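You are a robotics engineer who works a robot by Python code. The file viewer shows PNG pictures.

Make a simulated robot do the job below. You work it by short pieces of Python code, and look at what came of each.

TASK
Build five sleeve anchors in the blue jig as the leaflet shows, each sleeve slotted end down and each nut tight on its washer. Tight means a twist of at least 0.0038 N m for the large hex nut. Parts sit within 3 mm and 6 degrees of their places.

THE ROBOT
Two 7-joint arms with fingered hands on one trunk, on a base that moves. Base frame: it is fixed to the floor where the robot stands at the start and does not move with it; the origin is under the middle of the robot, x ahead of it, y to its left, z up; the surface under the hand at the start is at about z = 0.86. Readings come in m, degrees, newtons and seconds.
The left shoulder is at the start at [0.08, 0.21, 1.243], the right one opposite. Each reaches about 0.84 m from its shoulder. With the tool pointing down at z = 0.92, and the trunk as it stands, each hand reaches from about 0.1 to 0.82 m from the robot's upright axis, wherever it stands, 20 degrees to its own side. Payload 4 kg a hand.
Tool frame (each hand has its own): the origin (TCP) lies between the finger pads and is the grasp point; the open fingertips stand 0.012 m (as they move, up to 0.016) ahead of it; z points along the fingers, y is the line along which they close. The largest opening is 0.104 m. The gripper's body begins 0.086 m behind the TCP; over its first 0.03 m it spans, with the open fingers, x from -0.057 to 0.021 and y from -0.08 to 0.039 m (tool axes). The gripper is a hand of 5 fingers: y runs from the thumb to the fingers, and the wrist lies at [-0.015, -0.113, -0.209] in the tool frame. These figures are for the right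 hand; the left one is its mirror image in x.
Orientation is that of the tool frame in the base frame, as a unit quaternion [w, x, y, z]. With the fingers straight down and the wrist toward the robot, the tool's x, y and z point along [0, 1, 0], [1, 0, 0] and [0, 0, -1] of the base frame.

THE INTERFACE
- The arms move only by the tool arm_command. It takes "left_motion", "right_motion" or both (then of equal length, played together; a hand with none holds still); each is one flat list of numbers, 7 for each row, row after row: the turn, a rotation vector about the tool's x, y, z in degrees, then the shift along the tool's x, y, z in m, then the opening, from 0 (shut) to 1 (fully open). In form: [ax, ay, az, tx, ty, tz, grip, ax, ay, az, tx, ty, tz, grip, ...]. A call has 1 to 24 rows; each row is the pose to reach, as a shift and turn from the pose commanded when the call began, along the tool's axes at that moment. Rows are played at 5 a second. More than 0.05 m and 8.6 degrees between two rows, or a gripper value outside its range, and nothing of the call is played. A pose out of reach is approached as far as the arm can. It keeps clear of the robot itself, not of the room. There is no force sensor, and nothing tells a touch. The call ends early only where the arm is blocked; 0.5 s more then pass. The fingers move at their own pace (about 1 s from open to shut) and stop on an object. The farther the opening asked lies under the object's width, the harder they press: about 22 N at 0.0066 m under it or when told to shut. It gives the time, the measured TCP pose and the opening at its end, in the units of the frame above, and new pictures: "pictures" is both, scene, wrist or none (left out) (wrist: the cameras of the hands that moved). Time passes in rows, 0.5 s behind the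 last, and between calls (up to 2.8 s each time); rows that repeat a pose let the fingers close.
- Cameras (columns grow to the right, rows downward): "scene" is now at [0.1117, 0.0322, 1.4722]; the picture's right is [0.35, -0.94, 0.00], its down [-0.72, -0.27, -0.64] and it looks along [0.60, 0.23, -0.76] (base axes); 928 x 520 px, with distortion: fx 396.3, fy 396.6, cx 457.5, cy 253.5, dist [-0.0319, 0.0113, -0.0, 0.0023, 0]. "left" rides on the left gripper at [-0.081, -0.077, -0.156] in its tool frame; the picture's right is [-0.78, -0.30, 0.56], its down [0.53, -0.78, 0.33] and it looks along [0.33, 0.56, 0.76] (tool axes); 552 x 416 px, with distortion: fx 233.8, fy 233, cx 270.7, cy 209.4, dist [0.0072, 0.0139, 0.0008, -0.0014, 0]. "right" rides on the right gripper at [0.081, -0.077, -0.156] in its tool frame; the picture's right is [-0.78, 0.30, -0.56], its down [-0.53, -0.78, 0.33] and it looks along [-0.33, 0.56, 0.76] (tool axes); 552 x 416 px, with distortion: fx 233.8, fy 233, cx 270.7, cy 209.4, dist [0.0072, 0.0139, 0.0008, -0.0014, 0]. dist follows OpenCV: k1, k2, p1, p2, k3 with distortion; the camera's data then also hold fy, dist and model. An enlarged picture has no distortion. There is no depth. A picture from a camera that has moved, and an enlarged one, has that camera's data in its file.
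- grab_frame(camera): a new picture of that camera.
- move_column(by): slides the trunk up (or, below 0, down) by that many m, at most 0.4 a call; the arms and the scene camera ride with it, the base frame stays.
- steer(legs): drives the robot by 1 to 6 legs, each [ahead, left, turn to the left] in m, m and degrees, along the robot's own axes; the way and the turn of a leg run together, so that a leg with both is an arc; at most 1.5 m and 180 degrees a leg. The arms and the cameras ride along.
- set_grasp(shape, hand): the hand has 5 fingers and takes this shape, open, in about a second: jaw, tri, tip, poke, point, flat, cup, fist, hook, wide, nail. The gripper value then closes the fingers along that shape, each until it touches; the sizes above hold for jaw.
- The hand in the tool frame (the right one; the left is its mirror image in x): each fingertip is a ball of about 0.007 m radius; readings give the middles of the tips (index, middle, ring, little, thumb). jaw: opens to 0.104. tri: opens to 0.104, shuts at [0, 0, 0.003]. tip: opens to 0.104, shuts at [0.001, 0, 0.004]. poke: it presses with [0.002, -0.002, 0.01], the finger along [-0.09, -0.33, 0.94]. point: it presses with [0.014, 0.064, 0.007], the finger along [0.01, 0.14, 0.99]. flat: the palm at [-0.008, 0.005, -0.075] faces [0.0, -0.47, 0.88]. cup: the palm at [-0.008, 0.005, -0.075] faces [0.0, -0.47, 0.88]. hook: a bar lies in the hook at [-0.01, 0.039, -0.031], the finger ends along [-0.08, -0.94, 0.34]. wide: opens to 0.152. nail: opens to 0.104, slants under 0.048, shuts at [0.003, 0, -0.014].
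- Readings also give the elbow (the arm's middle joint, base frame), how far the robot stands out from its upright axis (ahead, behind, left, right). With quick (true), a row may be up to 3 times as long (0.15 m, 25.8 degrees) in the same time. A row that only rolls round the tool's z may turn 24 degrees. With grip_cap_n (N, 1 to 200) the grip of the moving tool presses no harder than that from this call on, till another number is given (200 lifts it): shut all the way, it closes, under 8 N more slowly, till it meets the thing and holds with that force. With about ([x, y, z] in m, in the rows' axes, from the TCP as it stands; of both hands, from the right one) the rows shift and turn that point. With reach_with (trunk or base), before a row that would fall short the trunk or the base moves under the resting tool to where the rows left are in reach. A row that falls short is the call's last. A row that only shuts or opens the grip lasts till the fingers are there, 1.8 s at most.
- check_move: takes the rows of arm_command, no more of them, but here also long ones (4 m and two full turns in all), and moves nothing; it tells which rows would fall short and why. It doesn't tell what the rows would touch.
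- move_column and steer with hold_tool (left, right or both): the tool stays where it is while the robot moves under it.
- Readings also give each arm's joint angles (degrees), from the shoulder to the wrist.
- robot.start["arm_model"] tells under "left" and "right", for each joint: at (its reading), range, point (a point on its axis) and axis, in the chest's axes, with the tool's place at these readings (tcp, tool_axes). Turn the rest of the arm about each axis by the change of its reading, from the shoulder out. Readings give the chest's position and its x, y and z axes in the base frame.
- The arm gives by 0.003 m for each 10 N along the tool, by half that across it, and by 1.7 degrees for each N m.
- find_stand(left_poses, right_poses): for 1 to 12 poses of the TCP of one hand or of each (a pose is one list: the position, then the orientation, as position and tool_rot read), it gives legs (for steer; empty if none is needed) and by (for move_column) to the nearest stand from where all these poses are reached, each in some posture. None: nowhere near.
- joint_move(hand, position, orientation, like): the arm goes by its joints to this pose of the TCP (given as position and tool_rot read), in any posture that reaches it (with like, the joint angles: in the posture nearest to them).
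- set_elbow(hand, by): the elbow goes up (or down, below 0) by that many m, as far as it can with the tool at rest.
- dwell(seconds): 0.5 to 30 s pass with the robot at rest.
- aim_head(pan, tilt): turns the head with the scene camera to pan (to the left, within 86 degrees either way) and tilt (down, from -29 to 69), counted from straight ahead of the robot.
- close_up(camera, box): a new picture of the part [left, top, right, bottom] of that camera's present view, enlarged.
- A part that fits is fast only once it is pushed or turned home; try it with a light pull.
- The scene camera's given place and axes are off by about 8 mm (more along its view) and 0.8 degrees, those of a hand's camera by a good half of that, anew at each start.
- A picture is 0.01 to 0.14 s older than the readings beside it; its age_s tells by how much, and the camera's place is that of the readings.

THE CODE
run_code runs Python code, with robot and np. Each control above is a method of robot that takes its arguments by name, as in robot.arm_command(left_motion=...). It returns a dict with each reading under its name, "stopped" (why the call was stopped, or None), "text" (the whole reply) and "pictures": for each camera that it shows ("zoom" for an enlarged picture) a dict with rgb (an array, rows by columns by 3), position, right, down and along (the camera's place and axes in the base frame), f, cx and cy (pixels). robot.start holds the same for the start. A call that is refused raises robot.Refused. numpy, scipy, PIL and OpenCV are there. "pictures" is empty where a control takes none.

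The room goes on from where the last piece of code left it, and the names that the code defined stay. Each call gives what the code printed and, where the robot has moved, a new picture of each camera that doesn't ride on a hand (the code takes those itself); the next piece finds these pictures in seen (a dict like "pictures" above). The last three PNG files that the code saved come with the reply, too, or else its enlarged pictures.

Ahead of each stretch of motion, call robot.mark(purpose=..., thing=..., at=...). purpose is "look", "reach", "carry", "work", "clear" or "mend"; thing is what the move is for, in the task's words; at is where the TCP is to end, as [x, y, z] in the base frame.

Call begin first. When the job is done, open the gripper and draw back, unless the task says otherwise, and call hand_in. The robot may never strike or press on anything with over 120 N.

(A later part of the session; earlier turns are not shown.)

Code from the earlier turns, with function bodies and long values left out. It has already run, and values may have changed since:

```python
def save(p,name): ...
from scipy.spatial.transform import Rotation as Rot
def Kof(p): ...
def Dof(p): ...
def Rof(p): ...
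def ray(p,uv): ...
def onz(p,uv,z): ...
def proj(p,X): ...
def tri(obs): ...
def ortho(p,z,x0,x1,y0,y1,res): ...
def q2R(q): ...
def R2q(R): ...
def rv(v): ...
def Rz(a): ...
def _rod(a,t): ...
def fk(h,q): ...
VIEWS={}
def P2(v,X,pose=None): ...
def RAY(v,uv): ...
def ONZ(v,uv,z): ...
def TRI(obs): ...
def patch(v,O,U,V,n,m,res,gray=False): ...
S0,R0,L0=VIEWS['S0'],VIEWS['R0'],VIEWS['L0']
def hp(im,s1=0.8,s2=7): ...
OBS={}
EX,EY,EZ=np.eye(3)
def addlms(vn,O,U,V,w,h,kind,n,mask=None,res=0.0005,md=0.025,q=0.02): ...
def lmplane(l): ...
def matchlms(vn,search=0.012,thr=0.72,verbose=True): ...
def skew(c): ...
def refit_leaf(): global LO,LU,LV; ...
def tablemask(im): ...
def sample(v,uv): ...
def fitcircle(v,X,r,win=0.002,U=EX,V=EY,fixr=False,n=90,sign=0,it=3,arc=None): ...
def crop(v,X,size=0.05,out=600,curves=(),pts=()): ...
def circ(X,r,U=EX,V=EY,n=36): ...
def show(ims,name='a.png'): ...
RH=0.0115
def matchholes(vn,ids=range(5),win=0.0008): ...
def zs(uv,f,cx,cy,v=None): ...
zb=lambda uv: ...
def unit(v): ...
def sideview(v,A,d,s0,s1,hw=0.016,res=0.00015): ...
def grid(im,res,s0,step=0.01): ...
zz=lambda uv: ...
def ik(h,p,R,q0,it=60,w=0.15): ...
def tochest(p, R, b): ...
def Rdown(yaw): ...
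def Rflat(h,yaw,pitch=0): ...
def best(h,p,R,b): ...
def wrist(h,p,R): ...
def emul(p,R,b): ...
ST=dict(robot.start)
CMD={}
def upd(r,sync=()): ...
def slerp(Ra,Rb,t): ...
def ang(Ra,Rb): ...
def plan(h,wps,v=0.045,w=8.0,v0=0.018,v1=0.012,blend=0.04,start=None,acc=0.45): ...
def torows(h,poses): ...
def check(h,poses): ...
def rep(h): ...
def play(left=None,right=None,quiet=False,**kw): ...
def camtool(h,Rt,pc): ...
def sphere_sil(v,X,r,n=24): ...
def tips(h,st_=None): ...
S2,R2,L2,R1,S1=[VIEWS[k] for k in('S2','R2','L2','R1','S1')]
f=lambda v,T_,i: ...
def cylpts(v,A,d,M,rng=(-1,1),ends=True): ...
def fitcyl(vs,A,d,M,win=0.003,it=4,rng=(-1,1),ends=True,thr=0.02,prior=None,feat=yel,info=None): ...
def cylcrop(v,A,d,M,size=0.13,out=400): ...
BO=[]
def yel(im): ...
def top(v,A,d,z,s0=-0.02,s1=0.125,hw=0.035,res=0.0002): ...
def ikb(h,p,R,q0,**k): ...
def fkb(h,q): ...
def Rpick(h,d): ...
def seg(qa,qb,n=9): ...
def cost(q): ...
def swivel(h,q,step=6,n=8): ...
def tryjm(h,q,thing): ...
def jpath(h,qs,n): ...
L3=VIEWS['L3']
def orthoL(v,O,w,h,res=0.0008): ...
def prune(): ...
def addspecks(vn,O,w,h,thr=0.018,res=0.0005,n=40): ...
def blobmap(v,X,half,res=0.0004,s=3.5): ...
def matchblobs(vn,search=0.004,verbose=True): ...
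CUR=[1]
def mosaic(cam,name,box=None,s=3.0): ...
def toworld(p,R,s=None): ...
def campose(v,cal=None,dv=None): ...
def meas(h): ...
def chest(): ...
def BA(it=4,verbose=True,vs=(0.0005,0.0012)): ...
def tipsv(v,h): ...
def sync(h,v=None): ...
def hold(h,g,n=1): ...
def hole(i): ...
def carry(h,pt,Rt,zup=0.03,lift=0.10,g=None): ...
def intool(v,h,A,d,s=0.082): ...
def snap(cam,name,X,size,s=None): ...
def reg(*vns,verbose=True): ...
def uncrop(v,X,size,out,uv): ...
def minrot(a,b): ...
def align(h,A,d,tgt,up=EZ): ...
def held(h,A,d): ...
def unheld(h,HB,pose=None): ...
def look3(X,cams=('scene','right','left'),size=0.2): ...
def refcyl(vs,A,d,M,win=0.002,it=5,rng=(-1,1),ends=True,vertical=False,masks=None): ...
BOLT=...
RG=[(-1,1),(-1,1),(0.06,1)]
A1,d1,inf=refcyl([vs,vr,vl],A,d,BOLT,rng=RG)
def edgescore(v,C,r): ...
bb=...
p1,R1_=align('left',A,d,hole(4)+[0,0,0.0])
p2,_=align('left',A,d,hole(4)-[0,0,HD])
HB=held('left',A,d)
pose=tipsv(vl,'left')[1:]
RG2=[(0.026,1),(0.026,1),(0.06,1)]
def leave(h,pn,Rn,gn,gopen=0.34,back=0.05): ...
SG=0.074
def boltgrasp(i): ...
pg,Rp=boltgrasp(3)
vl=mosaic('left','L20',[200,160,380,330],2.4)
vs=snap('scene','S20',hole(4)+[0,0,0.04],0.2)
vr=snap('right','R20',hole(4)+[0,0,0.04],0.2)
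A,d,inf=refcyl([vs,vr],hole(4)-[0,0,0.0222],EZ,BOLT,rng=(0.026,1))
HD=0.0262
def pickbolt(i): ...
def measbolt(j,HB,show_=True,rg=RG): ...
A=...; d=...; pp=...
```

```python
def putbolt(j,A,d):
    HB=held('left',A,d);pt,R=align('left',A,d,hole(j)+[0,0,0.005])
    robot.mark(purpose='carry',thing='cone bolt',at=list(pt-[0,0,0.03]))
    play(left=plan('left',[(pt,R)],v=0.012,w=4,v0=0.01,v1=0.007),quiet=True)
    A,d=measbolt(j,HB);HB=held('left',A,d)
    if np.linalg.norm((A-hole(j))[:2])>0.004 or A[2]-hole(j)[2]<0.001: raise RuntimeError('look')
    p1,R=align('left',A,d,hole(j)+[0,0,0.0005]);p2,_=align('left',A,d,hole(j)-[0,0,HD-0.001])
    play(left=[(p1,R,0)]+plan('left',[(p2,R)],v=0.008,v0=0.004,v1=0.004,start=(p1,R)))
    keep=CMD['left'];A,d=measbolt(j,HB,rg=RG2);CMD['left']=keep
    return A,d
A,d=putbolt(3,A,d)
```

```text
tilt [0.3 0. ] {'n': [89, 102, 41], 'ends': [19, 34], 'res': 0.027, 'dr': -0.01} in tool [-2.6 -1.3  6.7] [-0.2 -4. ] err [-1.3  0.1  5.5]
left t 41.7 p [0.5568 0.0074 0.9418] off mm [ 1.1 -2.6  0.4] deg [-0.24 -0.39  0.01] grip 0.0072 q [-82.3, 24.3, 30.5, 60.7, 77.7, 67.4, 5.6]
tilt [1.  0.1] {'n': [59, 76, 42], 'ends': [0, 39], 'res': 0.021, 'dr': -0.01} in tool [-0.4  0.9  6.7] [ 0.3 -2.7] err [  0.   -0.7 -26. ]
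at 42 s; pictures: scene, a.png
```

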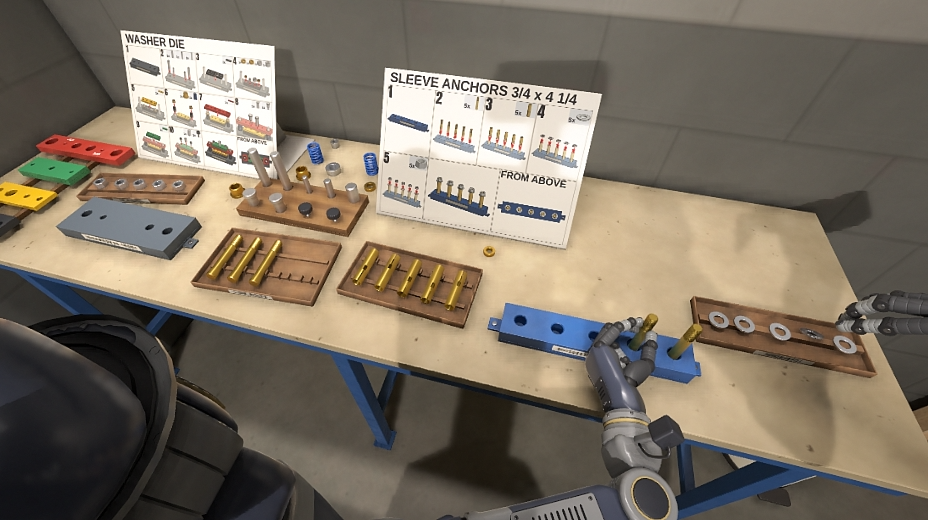

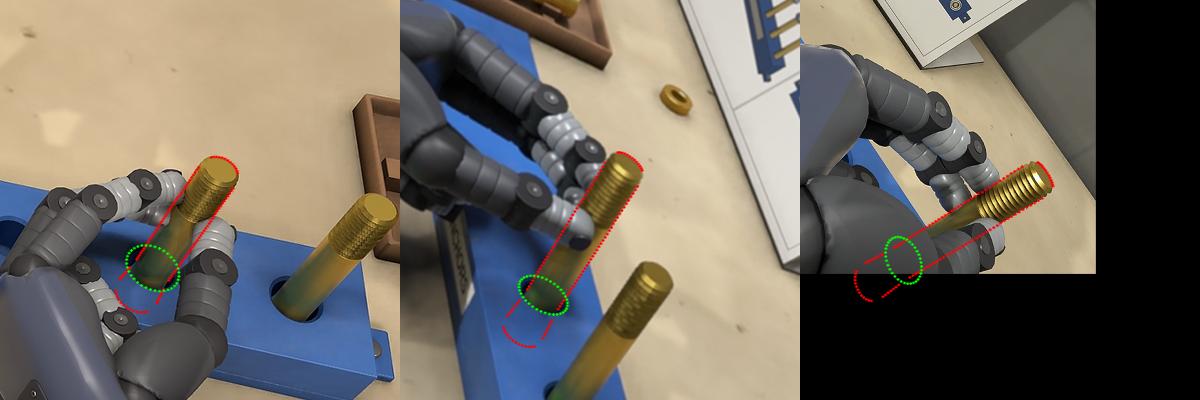

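```python
def nextbolt(i,j,yaw):
    pg,Rp=boltgrasp(i);sync('left')
    pp=leave('left',pg+[0,0,0.028],Rp,0.28);txt=check('left',pp);assert txt.startswith('every'),txt
    robot.mark(purpose='clear',thing='cone bolt',at=list(CMD['left'][0]));play(left=pp[:1],quiet=True)
    robot.mark(purpose='reach',thing='cone bolt',at=list(pg));play(left=pp[1:])
    pickbolt(i);assert 0.004<ST['left_grip_width']<0.018
    Rt=Rflat('left',yaw,5);pt=hole(j)+[0,0,SG+0.018]-Rt[:,2]*0.005+Rt[:,1]*0.001;sync('left')
    robot.mark(purpose='carry',thing='cone bolt',at=list(pt))
    pp=carry('left',pt,Rt);txt=check('left',pp);assert txt.startswith('every'),txt
    play(left=pp);return measbolt(j,(np.zeros(3),EX,SG))
A,d=nextbolt(2,2,-20)
```

```text
left t 47.5 p [0.5162 0.702  0.9093] off mm [1.  3.5 0.1] deg [-0.21 -0.25  0.12] grip 0.0303 q [4.6, 48.4, 50.6, 70.9, 116.8, 78.2, -132.2]
left t 50.0 p [0.5169 0.6978 0.8803] off mm [ 1.7 -0.7 -0.9] deg [ 0.24 -0.09 -0.22] grip 0.012 q [3.5, 45.3, 51.4, 69.4, 117.4, 75.3, -129.0]
[[-0.0086, 0.0127, 0.0042], [0.0081, 0.0121, 0.0043]] [0.0003, -0.0132, 0.0021]
left t 54.1 p [0.5494 0.0687 0.9886] off mm [-0.3 -1.4  1.6] deg [-0.16  0.29  0.29] grip 0.0093 q [-87.9, 18.0, 34.8, 79.1, 85.6, 71.4, -8.4]
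tilt [ 2.6 -4. ] {'n': [86, 110, 41], 'ends': [13, 39], 'res': 0.032, 'dr': -0.02} in tool [ 0.5 -0.6  4.1] [-3.  -1.4] err [-4.   5.  19.3]
at 54 s; pictures: scene, a.png
```

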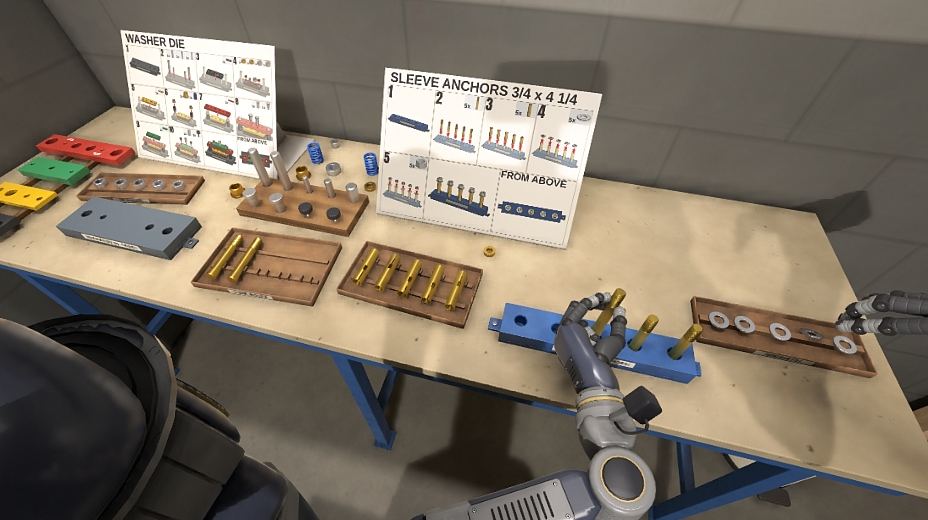

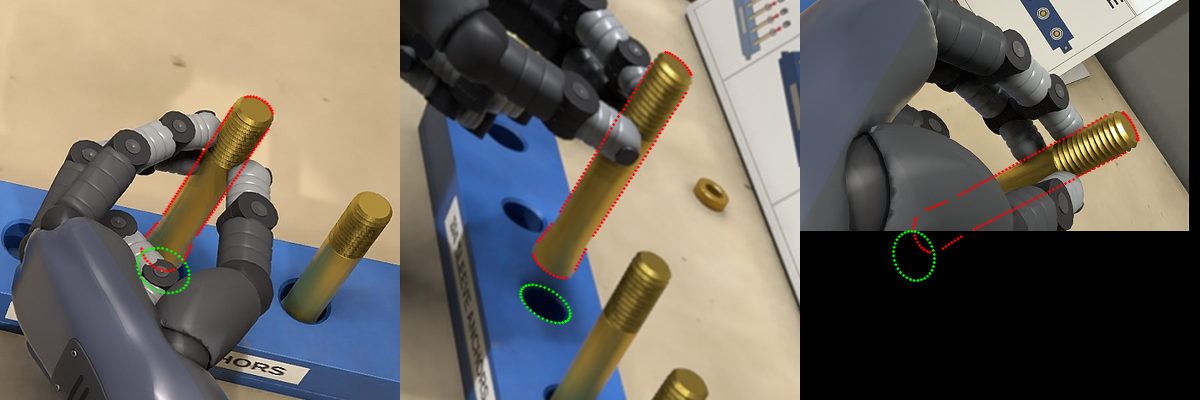

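```python
A,d=putbolt(2,A,d)
```

```text
tilt [ 0.2 -0.5] {'n': [90, 109, 43], 'ends': [21, 39], 'res': 0.026, 'dr': -0.01} in tool [-0.1 -0.8  5.9] [-3.2 -1.3] err [-1.1  0.   4.9]
left t 56.6 p [0.5514 0.0703 0.9428] off mm [ 2.6  0.1 -0.7] deg [-0.06 -0.1   0.08] grip 0.0095 q [-85.8, 17.1, 33.8, 69.3, 81.3, 71.1, 7.6]
tilt [0.8 0.4] {'n': [63, 75, 45], 'ends': [0, 39], 'res': 0.02, 'dr': -0.01} in tool [-0.1 -1.5  3.9] [-2.5 -0.6] err [ -0.2  -0.6 -25.6]
at 57 s; pictures: scene, a.png
```

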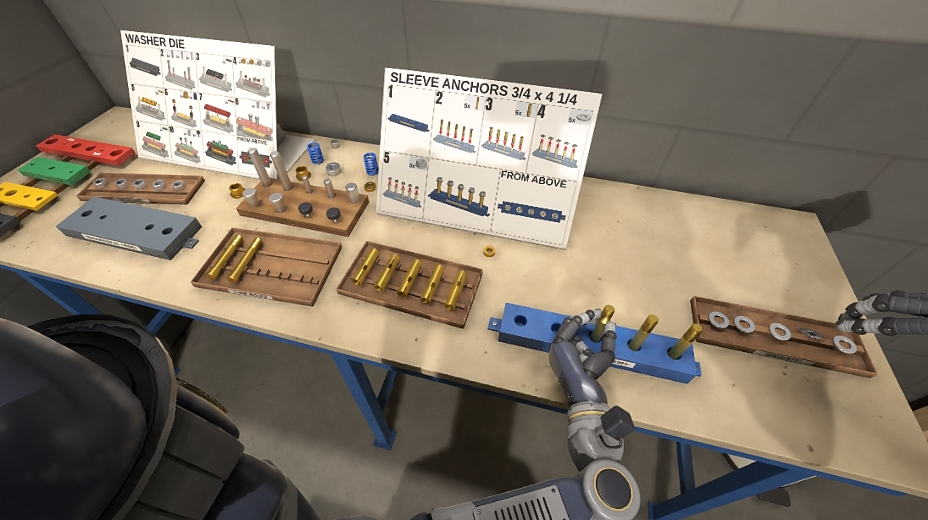

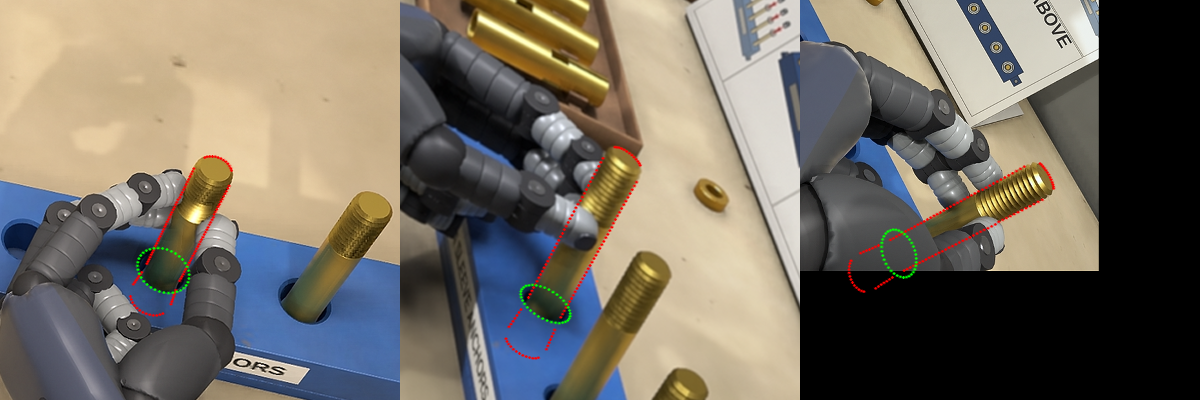

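```python
M=[]
for vn,v in VIEWS.items():
    if v['cam']=='left' and 'st' in v:
        s=v['st'];p=np.array(s['left_position']);R=q2R(s['left_tool_rot'])
        M.append(np.r_[R.T@(np.array(v['position'])-p)*1000,Rot.from_matrix(R.T@Rof(v)).as_rotvec(degrees=True)])
        print(vn,M[-1].round(2),(v['dv'][:3]*1000).round(2) if 'dv' in v else '',sum(1 for k in OBS if k[0]==vn))
BA(verbose=[])
print([(vn,(v['dv'][:3]*1000).round(1).tolist()) for vn,v in VIEWS.items() if v['cam']=='right' and 'dv' in v])
print([(vn,v['position'].tolist()) for vn,v in VIEWS.items() if v['cam']=='right' and 'dv' in v])
```

```text
L3 [ -80.59  -76.76 -155.71  -38.64  -38.58 -143.66] [-0.3   0.17  0.37] 14
L4 [ -80.81  -77.49 -156.86  -38.69  -38.49 -143.5 ]  0
L5 [ -81.8   -76.28 -156.03  -38.45  -38.45 -143.68]  0
L5b [ -81.8   -76.28 -156.03  -38.45  -38.45 -143.68]  0
L6 [ -82.61  -77.99 -157.7   -38.52  -38.63 -143.58] [ 0.03 -0.28 -0.53] 21
L11 [ -81.69  -77.29 -156.37  -38.77  -38.44 -143.59] [-0.2  -0.89  0.19] 27
L12 [ -82.08  -76.93 -156.07  -38.67  -38.29 -143.68] [-0.39 -0.9   0.6 ] 28
L20 [ -80.41  -76.89 -157.03  -38.63  -38.55 -143.7 ]  0
L13 [ -81.2   -80.05 -155.63  -38.78  -38.55 -143.45] [-0.05  1.16 -0.32] 51
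L14 [ -83.08  -78.1  -155.58  -38.41  -38.51 -143.72] [ 0.43  0.68 -0.33] 49
L15 [ -81.33  -75.56 -155.63  -38.64  -38.33 -143.71] [-0.64 -0.24  0.67] 41
L16 [ -82.03  -77.41 -156.87  -38.64  -38.34 -143.71] [ 0.32  0.45 -0.24] 54
L17 [ -81.97  -78.33 -154.59  -38.49  -38.64 -143.54] [-0.56 -0.25 -0.2 ] 49
L18 [ -81.93  -78.56 -157.    -38.53  -38.56 -143.72] [ 0.37 -0.2   0.26] 42
scene [ 5.2 -0.5 -4.5] [ 0.55 -0.44 -0.67] sd [0.4 0.4 0.6]
left [-0.3 -5.9 10.3] [0.27 0.33 0.05] sd [0.3 0.4 0.4]
right [ 3.2  0.7 -5.2] [ 0.2  -0.64 -0.16] sd [0.4 0.5 0.5]
{'table': (0.8605, 0.0004), 'hole': (0.8946, 0.0004)} {0: ([-0.6, -0.0], -0.01), 1: ([0.0, 0.0], 0.0)}
[('R0', [-0.2, 0.7, 0.1]), ('R1', [-0.6, -0.3, -0.4]), ('R2', [0.7, 0.3, -0.2]), ('R6', [0.3, 0.3, -0.6]), ('R11', [0.3, 0.1, -0.4]), ('R12', [0.3, 0.2, -0.4]), ('R20', [-0.6, -0.8, 0.1]), ('R13', [-0.5, -0.9, -0.1]), ('R14', [-0.0, 0.6, 0.6]), ('R15', [-0.0, 0.7, 0.7]), ('R16', [0.9, 0.8, 0.4]), ('R17', [-0.0, -0.6, 0.1]), ('R18', [-0.1, -0.6, 0.1])]
[('R0', [0.4949, 0.0985, 1.2998]), ('R1', [0.369, -0.4486, 1.1685]), ('R2', [0.4278, -0.308, 1.1691]), ('R6', [0.428, -0.3106, 1.1685]), ('R11', [0.4281, -0.3106, 1.1685]), ('R12', [0.4279, -0.3106, 1.1685]), ('R20', [0.4289, -0.3088, 1.1682]), ('R13', [0.4289, -0.3088, 1.1681]), ('R14', [0.4283, -0.3111, 1.167]), ('R15', [0.4284, -0.3111, 1.1669]), ('R16', [0.4273, -0.3106, 1.1677]), ('R17', [0.4283, -0.3098, 1.1676]), ('R18', [0.4284, -0.3096, 1.1677])]
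at 57 s; pictures: none, as the robot has not moved
```

```python
M=np.array(M);MR={'left':rv(M[:,3:].mean(0))};MT={'left':np.array([-0.0813,-0.0772,-0.1561])}
Fx=np.diag([-1.,1,1]);MR['right']=Fx@MR['left']@Fx;MT['right']=Fx@MT['left']
def campose2tcp(v,h):
    R0_=Rof(v);t,R=toworld(np.array(v['position']),R0_,v.get('stand',CUR[0]));d=v.get('dv')
    if d is not None: t=t+d[:3];R=Rot.from_rotvec(d[3:]).as_matrix()@R
    Rt=R@MR[h].T;return t-Rt@MT[h],Rt
def tipsv(v,h):
    s=v['st'];p,R=toworld(np.array(s[h+'_position']),q2R(s[h+'_tool_rot']),v['stand'])
    if v['cam']==h:
        p2,R2_=campose2tcp(v,h);k=0.9 if 'dv' in v else 0.7;p=p+(p2-p)*k;R=slerp(R,R2_,k)
    return p+np.array(s[h+'_fingertips'])@R.T,p,R
def est(h):
    p,R=meas(h);p2,R2_=campose2tcp(robot.grab_frame(camera=h)['pictures'][h],h);return p+(p2-p)*0.7,slerp(R,R2_,0.6)
def sync(h,v=None,k=0.7):
    p,R=est(h) if v is None else tipsv(v,h)[1:];p0,R0_=CMD[h]
    if v is not None or np.linalg.norm(p-p0)>0.004: k=1
    CMD[h]=(p0+(p-p0)*k,slerp(R0_,R,k))
print(est('right')[0]-meas('right')[0],ang(est('right')[1],meas('right')[1]))
A,d=nextbolt(1,1,-20)
```

```text
[-0.0001  0.0012 -0.0004] 0.05283910926554987
left t 62.2 p [0.5065 0.7434 0.9102] off mm [ 0.1 -0.3  1. ] deg [-0.23 -0.02  0.09] grip 0.0308 q [12.4, 49.8, 47.4, 66.2, 119.0, 75.9, -134.2]
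left t 64.4 p [0.5089 0.7458 0.881 ] off mm [ 2.5  2.1 -0.2] deg [-0.11 -0.01  0.09] grip 0.0099 q [13.0, 48.0, 48.0, 63.0, 119.2, 72.6, -131.4]
[[-0.0087, 0.0111, 0.0041], [0.0083, 0.0114, 0.0036]] [-0.0005, -0.0147, 0.0029]
Traceback (most recent call last):
  File "code50", line 20, in <module>
    A,d=nextbolt(1,1,-20)
        ~~~~~~~~^^^^^^^^^
  File "code47", line 10, in nextbolt
    pp=carry('left',pt,Rt);txt=check('left',pp);assert txt.startswith('every'),txt
                                                       ~~~~~~~~~~~~~~^^^^^^^^^
AssertionError: left hand would fall short: row 13, 14, 15, 16, 17, 18 (row 13: the arm would meet the robot's body; short by 0.044 m and 5.0 degrees; another posture of the arm reaches the last pose; with reach_with the robot looks for a place from which the rows are in reach)
left fingertips at the last pose, as now bent (base frame): [[0.55, 0.14, 0.994], [0.548, 0.141, 0.977], [0.484, 0.146, 0.966], [0.477, 0.147, 0.955], [0.539, 0.117, 0.985]]
at 64 s; pictures: scene
```

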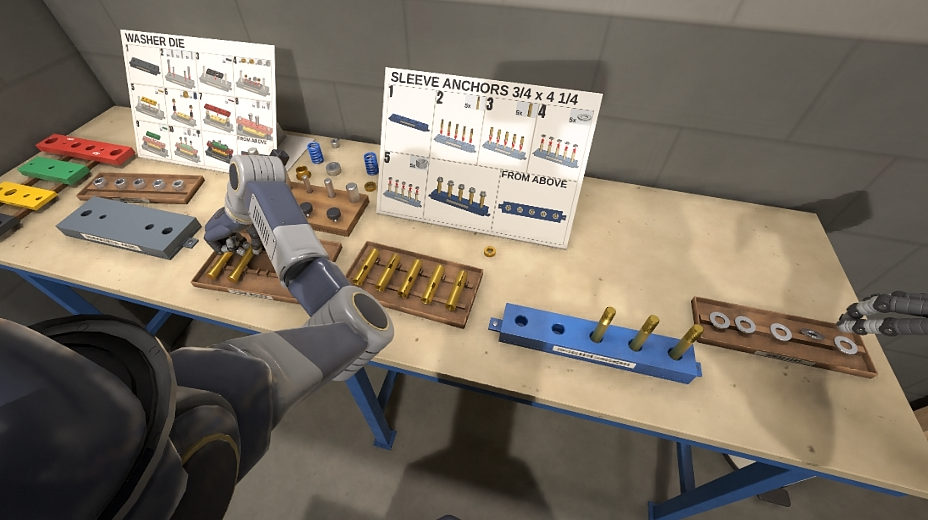

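```python
def carry(h,pt,Rt,zup=0.03,lift=0.10,bow=0.0,mid=0.9,first=0.3,hz=0.02):
    p0,R0_=CMD[h];top=pt+[0,0,zup]
    a=p0+[0,0,0.035];b=p0+(top-p0)*0.12;b[2]=max(p0[2]+lift,top[2]-0.02);b[0]+=bow*0.5
    return plan(h,[(a,R0_),(b,slerp(R0_,Rt,first)),(top+(b-top)*0.3*np.array([1,1,0])+[bow,0,hz],slerp(R0_,Rt,mid)),(top,Rt),(pt,Rt)],v=0.048,w=8.2,v0=0.012,v1=0.012,blend=0.05,acc=0.6)
for yaw in(-40,-10,5,15):
  for bow,mid in((0,0.9),(0.07,0.9),(0.04,0.6)):
    Rt=Rflat('left',yaw,5);pt=hole(1)+[0,0,SG+0.018]
    pp=carry('left',pt,Rt,bow=bow,mid=mid)+[(pt-[0,0,0.045],Rt,0)];print(yaw,bow,mid,len(pp),check('left',pp).split('\n')[0][:150])
```

```text
-40 0 0.9 19 left hand would fall short: row 9, 10, 11, 12, 13, 14, 15, 16, 17, 18, 19 (row 9: joint 5, 7 at its end (1 is at the shoulder); short by 0.023 m and 4
-40 0.07 0.9 20 left hand would fall short: row 10, 11, 12, 13, 14, 15, 16, 17, 18, 19, 20 (row 10: joint 5, 7 at its end (1 is at the shoulder); short by 0.019 m and
-40 0.04 0.6 20 every row is in reach
-10 0 0.9 19 every row is in reach
-10 0.07 0.9 19 every row is in reach
-10 0.04 0.6 19 every row is in reach
5 0 0.9 19 every row is in reach
5 0.07 0.9 19 every row is in reach
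5 0.04 0.6 19 every row is in reach
15 0 0.9 19 every row is in reach
15 0.07 0.9 19 every row is in reach
15 0.04 0.6 19 every row is in reach
at 64 s; pictures: scene
```

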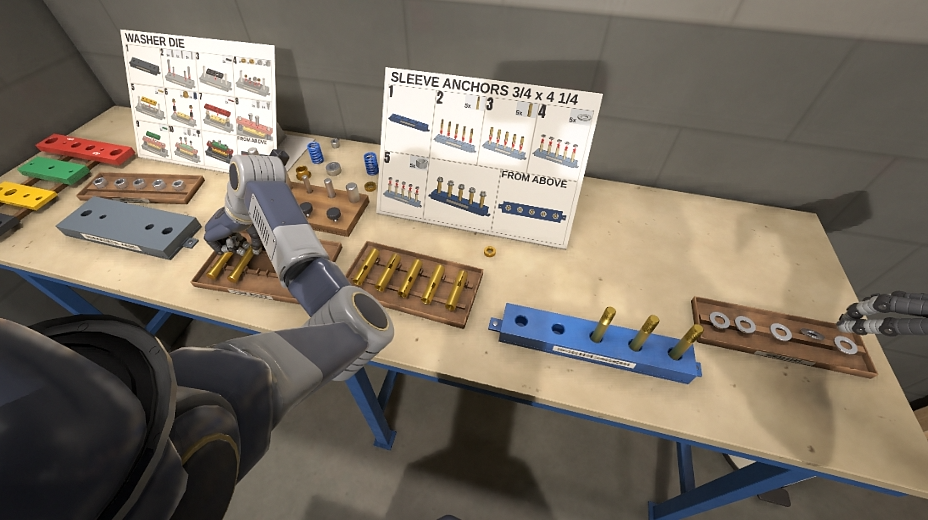

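```python
def carrybolt(j,yaw):
    Rt=Rflat('left',yaw,4);pt=hole(j)+[0,0,SG+0.018]-Rt[:,2]*0.005+Rt[:,1]*0.001
    robot.mark(purpose='carry',thing='cone bolt',at=list(pt))
    pp=carry('left',pt,Rt,bow=0.02,mid=0.8);txt=check('left',pp+[(pt-[0,0,0.045],Rt,0)]);assert txt.startswith('every'),txt
    play(left=pp);return measbolt(j,(np.zeros(3),EX,SG))
A,d=carrybolt(1,-7)
```

```text
left t 68.5 p [0.5402 0.1293 0.9859] off mm [-1.6 -1.3 -1. ] deg [ 0.23 -0.2  -0.15] grip 0.0073 q [-85.5, 16.0, 32.9, 79.3, 84.5, 83.3, -5.6]
tilt [ 1.3 -0.7] {'n': [90, 83, 43], 'ends': [20, 37], 'res': 0.021, 'dr': -0.02} in tool [ 0.6 -1.   5.1] [-0.2 -2.4] err [-2.5  0.1 17.2]
at 68 s; pictures: scene, a.png
```

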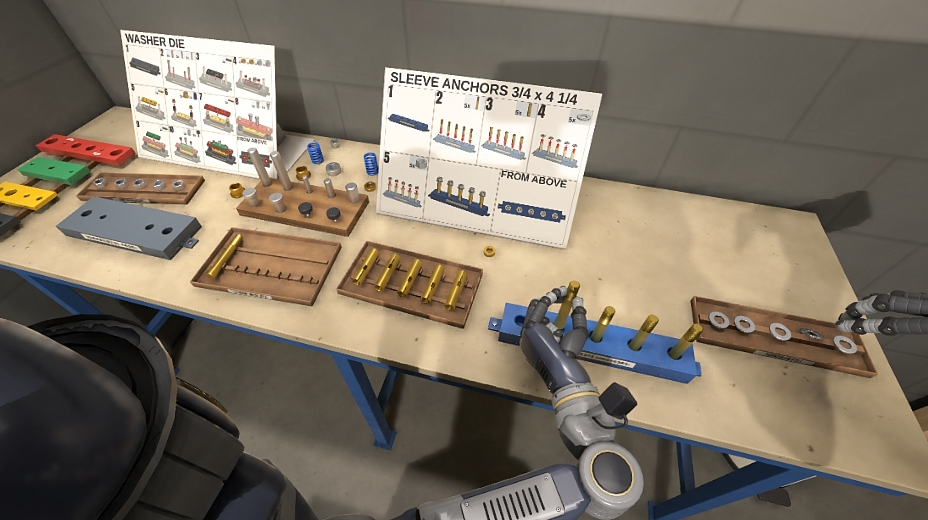

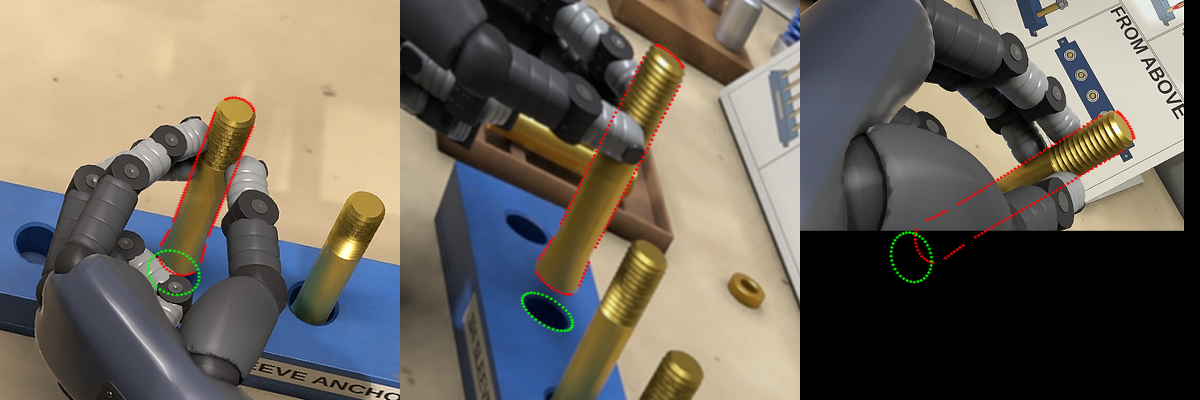

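```python
A,d=putbolt(1,A,d)
show([top(v,*BO[0],0.8765,hw=0.045,res=0.00025) for v in(S2,L3)],'b.png')
```

```text
tilt [0.5 0.1] {'n': [88, 94, 45], 'ends': [25, 39], 'res': 0.021, 'dr': -0.01} in tool [ 0.7 -1.1  5.4] [-0.1 -2.2] err [-0.8  0.1  4.4]
left t 70.9 p [0.5416 0.1312 0.9436] off mm [ 0.   0.5 -0.7] deg [0.21 0.18 0.04] grip 0.0072 q [-84.1, 15.4, 32.5, 70.7, 82.7, 83.1, 4.6]
tilt [0.6 1. ] {'n': [64, 58, 45], 'ends': [0, 27], 'res': 0.023, 'dr': -0.01} in tool [ 1.6 -0.8  5.4] [ 1.2 -1.9] err [ -0.1  -0.7 -26. ]
at 71 s; pictures: scene, a.png, b.png
```

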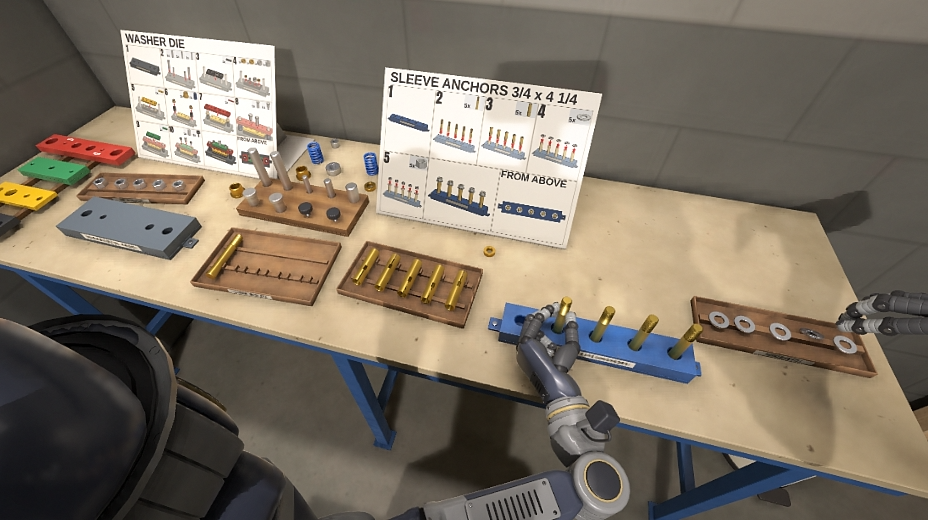

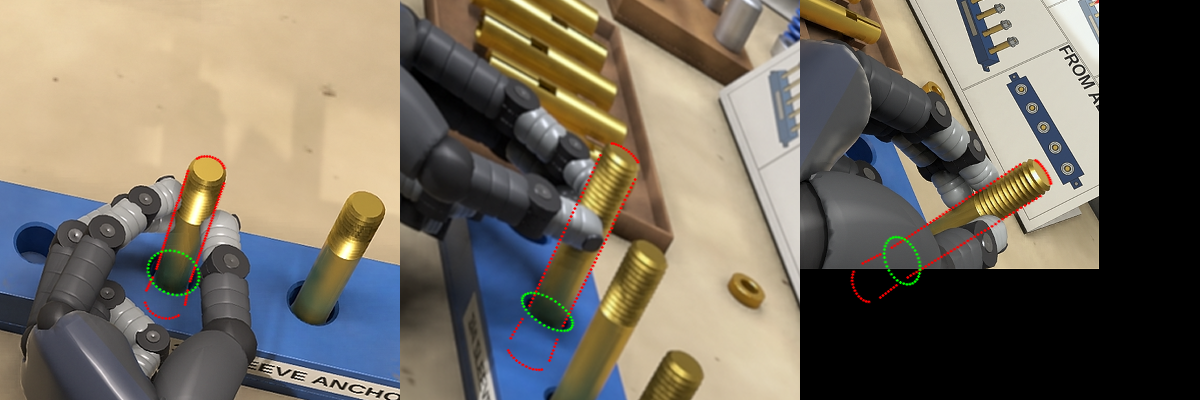

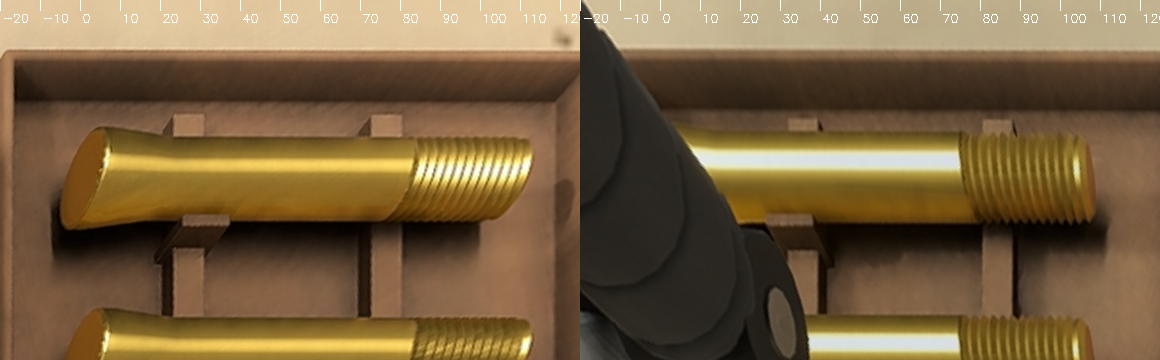

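```python
pg,Rp=boltgrasp(0);sync('left')
pp=leave('left',pg+[0,0,0.028],Rp,0.25);txt=check('left',pp+[(pg,Rp,0.25)]);assert txt.startswith('every'),txt
robot.mark(purpose='clear',thing='cone bolt',at=list(CMD['left'][0]));play(left=pp[:1],quiet=True)
robot.mark(purpose='reach',thing='cone bolt',at=list(pg));play(left=pp[1:])
pickbolt(0);assert 0.004<ST['left_grip_width']<0.018
A,d=carrybolt(0,0)
```

```text
left t 76.4 p [0.4969 0.7887 0.9052] off mm [-0.9  1.1 -4. ] deg [-0.56 -0.17  0.04] grip 0.0271 q [19.8, 53.4, 48.2, 59.2, 118.6, 71.3, -136.7]
left t 78.8 p [0.4986 0.7862 0.8814] off mm [ 0.8 -1.4  0.2] deg [ 0.11  0.01 -0.07] grip 0.0095 q [19.8, 51.6, 48.3, 57.0, 118.2, 68.5, -133.8]
[[-0.008, 0.0107, 0.0047], [0.0095, 0.0106, 0.0037]] [0.0003, -0.0132, 0.0018]
left t 82.9 p [0.5349 0.1909 0.9828] off mm [ 0.5 -0.6 -4.2] deg [ 0.32  0.05 -0.01] grip 0.0 q [-88.8, 11.6, 39.0, 84.3, 85.9, 87.2, -6.0]
tilt [-3.   0.7] {'n': [53, 31, 36], 'ends': [5, 9], 'res': 0.062, 'dr': -0.01} in tool [5.4 3.8 8.7] [ 1. -7.] err [ 7.5  3.2 10.1]
at 83 s; pictures: scene, a.png
```

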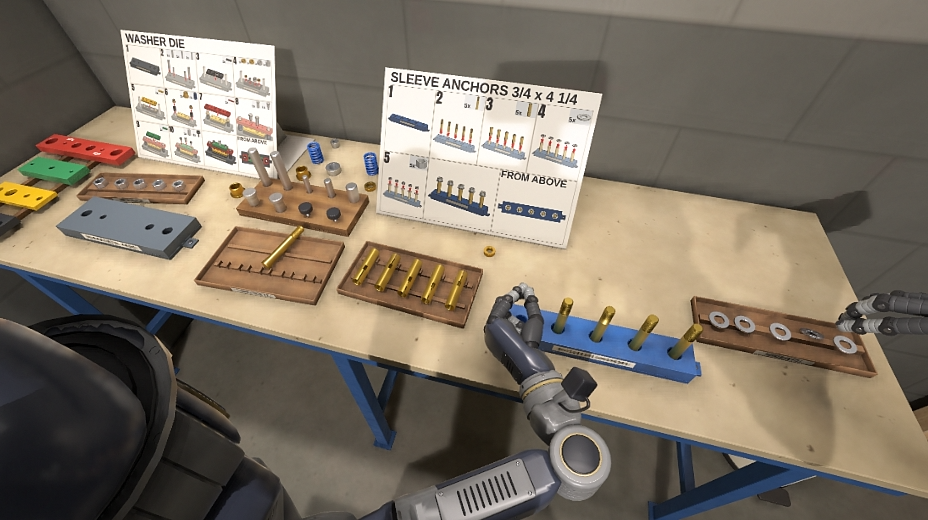

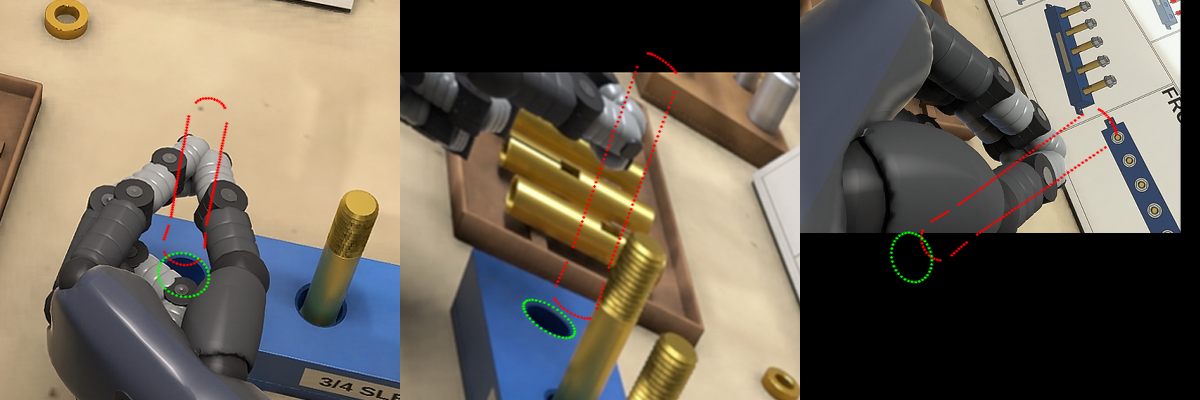

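```python
vs=mosaic('scene','S30',[130,100,500,330],5.5);vr=mosaic('right','R30',[110,0,300,150],5.5);reg('S30','R30')
X=np.array([0.55,0.68,0.88])
show([crop(vs,X,0.3,800),crop(vr,X,0.3,800)])
```

```text
scene [ 5.6 -0.4 -4.4] [ 0.55 -0.46 -0.68] sd [0.4 0.4 0.5]
left [-0.1 -5.8 10.5] [0.26 0.31 0.03] sd [0.3 0.3 0.4]
right [ 3.4  0.9 -5.1] [ 0.2  -0.66 -0.17] sd [0.4 0.4 0.5]
{'table': (0.8605, 0.0004), 'hole': (0.8946, 0.0004)} {0: ([-0.5, 0.0], -0.01), 1: ([0.0, -0.0], 0.0)}
S30 33 med mm 0.06 dv [-0.03  0.11 -0.15] [ 0.001 -0.006 -0.006]
R30 39 med mm 0.06 dv [-0.35  0.39 -0.35] [-0.071  0.021  0.008]
at 83 s; pictures: a.png
```

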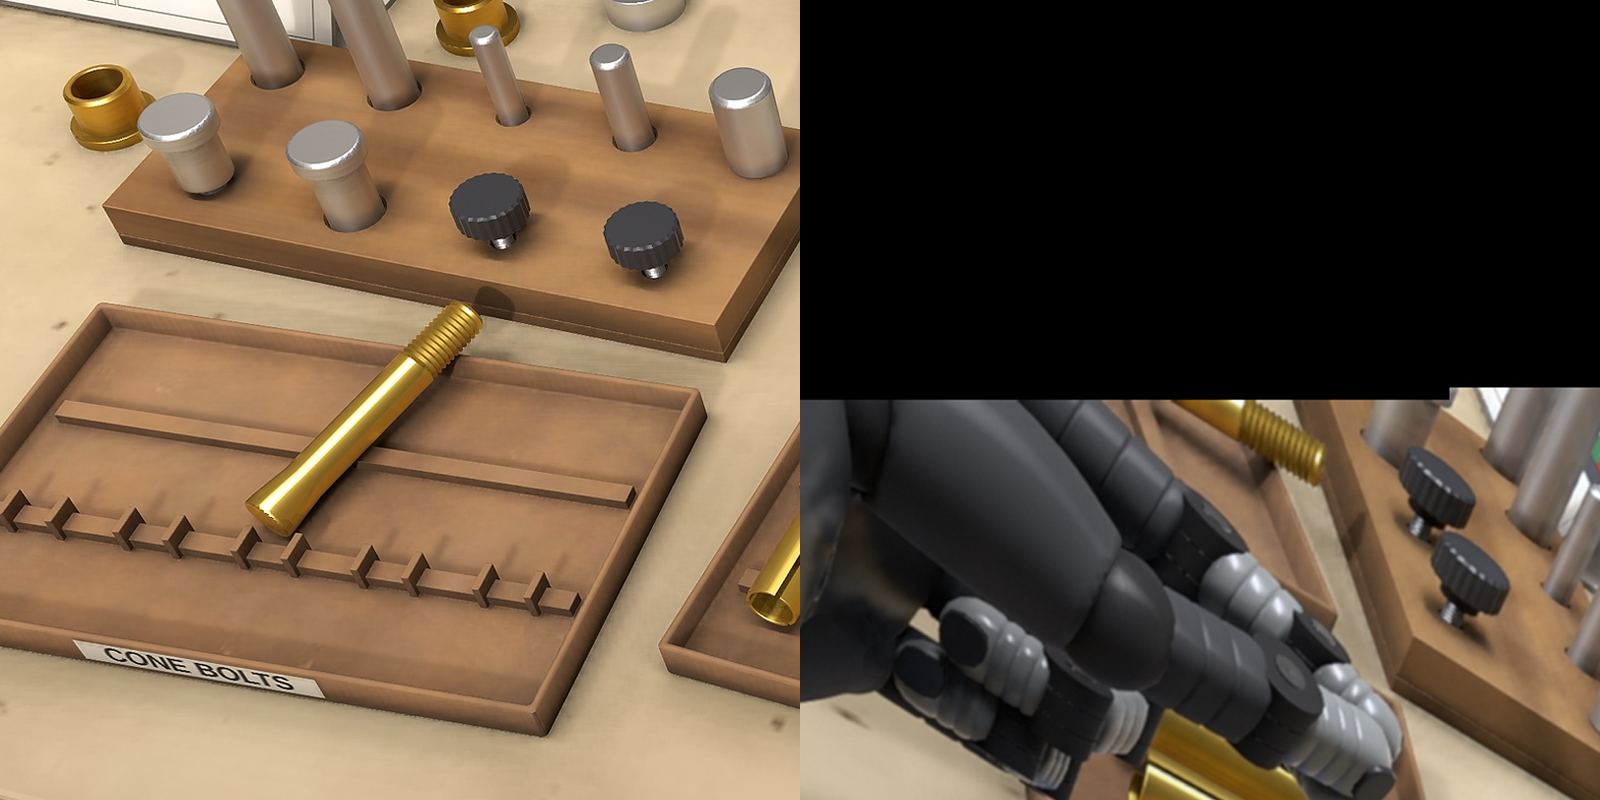

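```python
A=ONZ(vs,uncrop(vs,X,.3,800,(268,516)),0.874);B=ONZ(vs,uncrop(vs,X,.3,800,(467,313)),0.887);print(A,B,np.linalg.norm(B-A))
RG3=[(-1,1),(0.06,1)]
A,d,inf=fitcyl([vs,vr],A,unit(B-A),BOLT,rng=RG3);A,d,inf=refcyl([vs,vr],A,d,BOLT,rng=RG3);print(A,d,inf);BF=(A,d)
def Ralong(h,d,frac=1.0):
    R=Rpick(h,d);return slerp(R,minrot(unit([d[0],d[1],0]),d)@R,frac)
SG=0.063;Rp=Ralong('left',d);pg=A+d*SG+Rp[:,2]*0.0003;print(pg)
sync('left');p0,R0_=CMD['left'];ph=pg-Rp[:,2]*0.035
pp=plan('left',[(p0+[0,0.04,0.04],slerp(R0_,Rp,0.1),0.3),(ph+(p0-ph)*[0.15,0.15,0]+[0,0,0.08],slerp(R0_,Rp,0.9)),(ph+[0,0,0.025],Rp),(ph,Rp)],v=0.048,w=8.2,v0=0.02,v1=0.015,acc=0.6)
txt=check('left',pp+[(pg,Rp,0.3)]);print(len(pp),txt);assert txt.startswith('every')
robot.mark(purpose='mend',thing='cone bolt',at=list(pg));play(left=pp)
vl=mosaic('left','L31',[150,40,500,400],2.6);reg('L31',verbose=False)
A,d,inf=refcyl([vs,vr,vl],A,d,BOLT,rng=RG3+[(0.04,1)]);print(A,d,inf);BF=(A,d)
show([cylcrop(v,A,d,BOLT,0.15,500) for v in(vs,vl)])
```

```text
[0.4895 0.6943 0.874 ] [0.5924 0.6781 0.887 ] 0.10496127245172214
[0.4879 0.6947 0.8732] [ 0.9806 -0.1532  0.1223] {'n': [118, 25], 'ends': [13, 15], 'res': 0.022, 'dr': -0.02}
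[0.5497 0.685  0.8806]
13 every row is in reach
left fingertips at the last pose, as now bent (base frame): [[0.554, 0.69, 0.877], [0.542, 0.686, 0.876], [0.518, 0.686, 0.942], [0.505, 0.686, 0.946], [0.55, 0.683, 0.878]]
left t 86.0 p [0.5475 0.6849 0.9145] off mm [ 2.  -0.8 -0.9] deg [-0.38 -0.08  0.01] grip 0.03 q [1.0, 44.3, 53.7, 80.1, 134.6, 70.4, -153.0]
[0.4876 0.6936 0.8742] [ 0.9829 -0.1455  0.1131] {'n': [119, 25, 55], 'ends': [13, 17], 'res': 0.028, 'dr': -0.02}
at 86 s; pictures: scene, a.png
```

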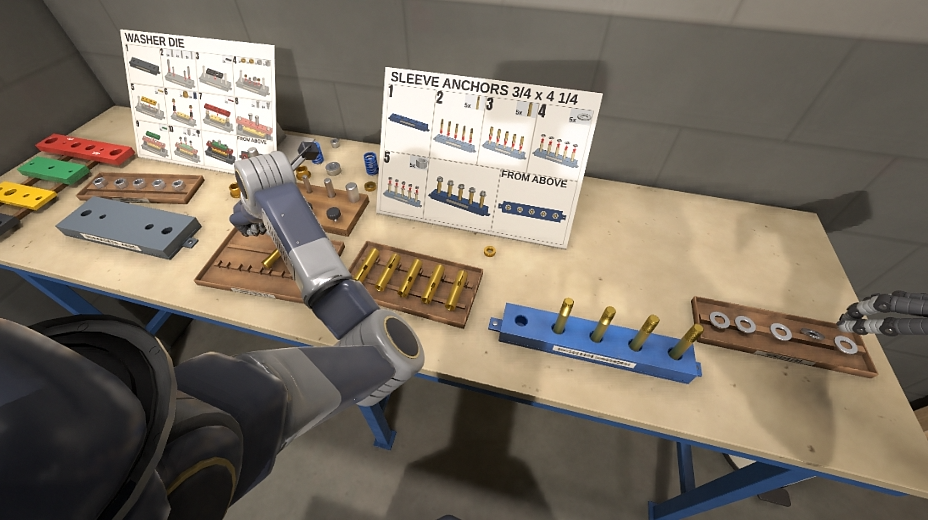

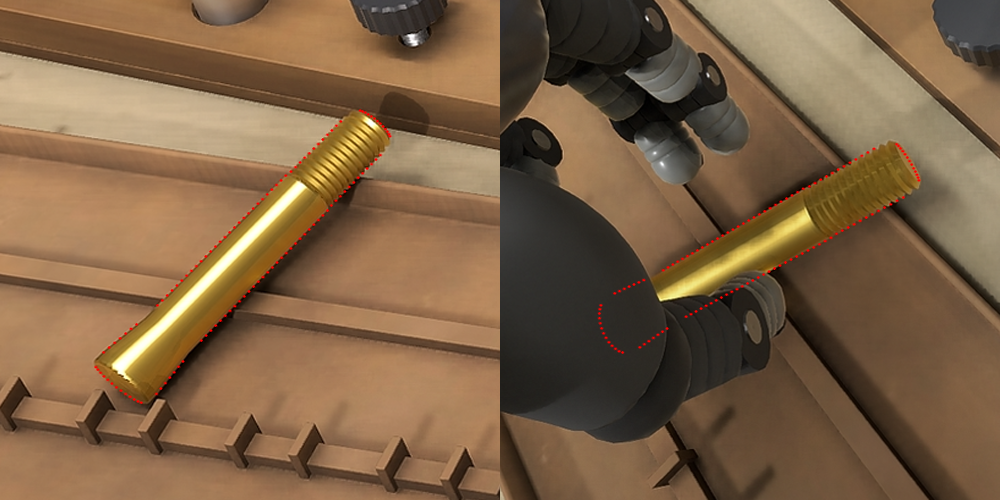

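```python
SG=0.061;A,d=BF;Rp=Ralong('left',d);pg=A+d*SG-Rp[:,2]*0.0003;sync('left')
robot.mark(purpose='mend',thing='cone bolt',at=list(pg))
play(left=plan('left',[(pg,Rp,0.28)],v=0.012,v0=0.01,v1=0.005)+[(pg,Rp,0.0)]);print(ST['left_fingertips'])
vl=mosaic('left','L32',[202,190,340,294],4.0);vs=snap('scene','S32',pg,0.2);reg('S32',verbose=False)
A1,d1,inf=refcyl([vs,vl],A,d,BOLT,rng=[(-1,0.04),(0.04,1)],win=0.003);print(A1-A,d1,inf,intool(vl,'left',A1,d1,SG))
show([crop(v,pg,0.12,500,[cylpts(v,A1,d1,BOLT)[0]]) for v in(vs,vl)])
```

```text
left t 88.5 p [0.5491 0.685  0.8823] off mm [1.6 0.2 0.9] deg [ 0.02 -0.29 -0.43] grip 0.01 q [0.7, 41.4, 54.4, 77.0, 135.2, 66.0, -150.0]
[[-0.009, 0.0129, 0.0041], [0.0102, 0.0117, 0.0026], [0.0244, -0.0074, -0.0598], [0.0355, -0.0084, -0.0662], [0.0003, -0.0116, 0.0024]]
[ 0.0009  0.0029 -0.0031] [ 0.9742 -0.1591  0.16  ] {'n': [37, 64], 'ends': [11, 13], 'res': 0.024, 'dr': -0.01} (array([0.0009, 0.0013, 0.0021]), array([-0.9991, -0.0066, -0.0427]))
at 88 s; pictures: scene, a.png
```

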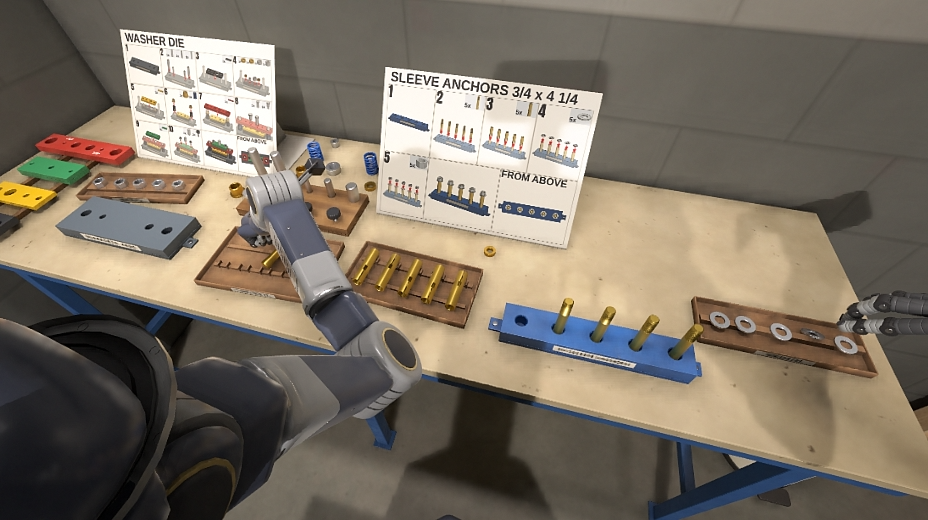

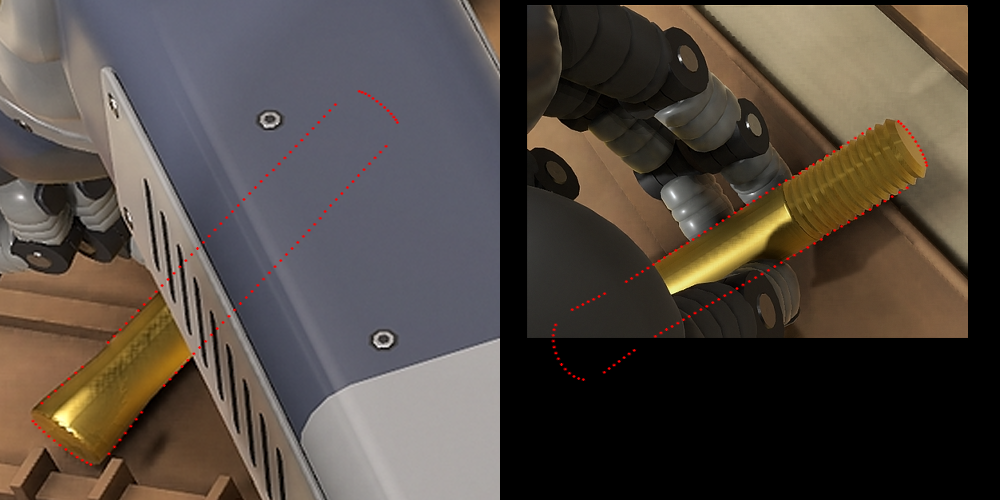

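```python
Rt=Rflat('left',2,3);pt=hole(0)+[0,0,SG+0.018]-Rt[:,2]*0.004
p0,R0_=CMD['left'];top_=pt+[0,0,0.03];b=p0+(top_-p0)*0.12;b[2]=0.975
pp=plan('left',[(p0+[0,0,0.03],R0_),(b,slerp(R0_,Rt,0.35)),(top_+(b-top_)*0.3*np.array([1,1,0])+[0.01,0,0.0],slerp(R0_,Rt,0.85)),(top_,Rt),(pt,Rt)],v=0.036,w=7,v0=0.01,v1=0.012,blend=0.05,acc=0.4)
txt=check('left',pp+[(pt-[0,0,0.04],Rt,0)]);print(len(pp),txt);assert txt.startswith('every')
robot.mark(purpose='carry',thing='cone bolt',at=list(pt));play(left=pp)
A,d=measbolt(0,(np.zeros(3),EX,SG))
```

```text
20 every row is in reach
left fingertips at the last pose, as now bent (base frame): [[0.538, 0.204, 0.942], [0.536, 0.204, 0.923], [0.473, 0.183, 0.911], [0.467, 0.181, 0.901], [0.538, 0.18, 0.933]]
left t 92.9 p [0.5355 0.1907 0.9743] off mm [0.1 0.4 0.4] deg [ 0.05 -0.16 -0.22] grip 0.0092 q [-86.0, 12.5, 36.6, 80.4, 84.8, 88.8, -2.3]
tilt [3.2 4. ] {'n': [108, 48, 52], 'ends': [26, 26], 'res': 0.034, 'dr': -0.02} in tool [0.3 0.  2. ] [3.9 0.3] err [-5.6 -4.  18.8]
at 93 s; pictures: scene, a.png
```

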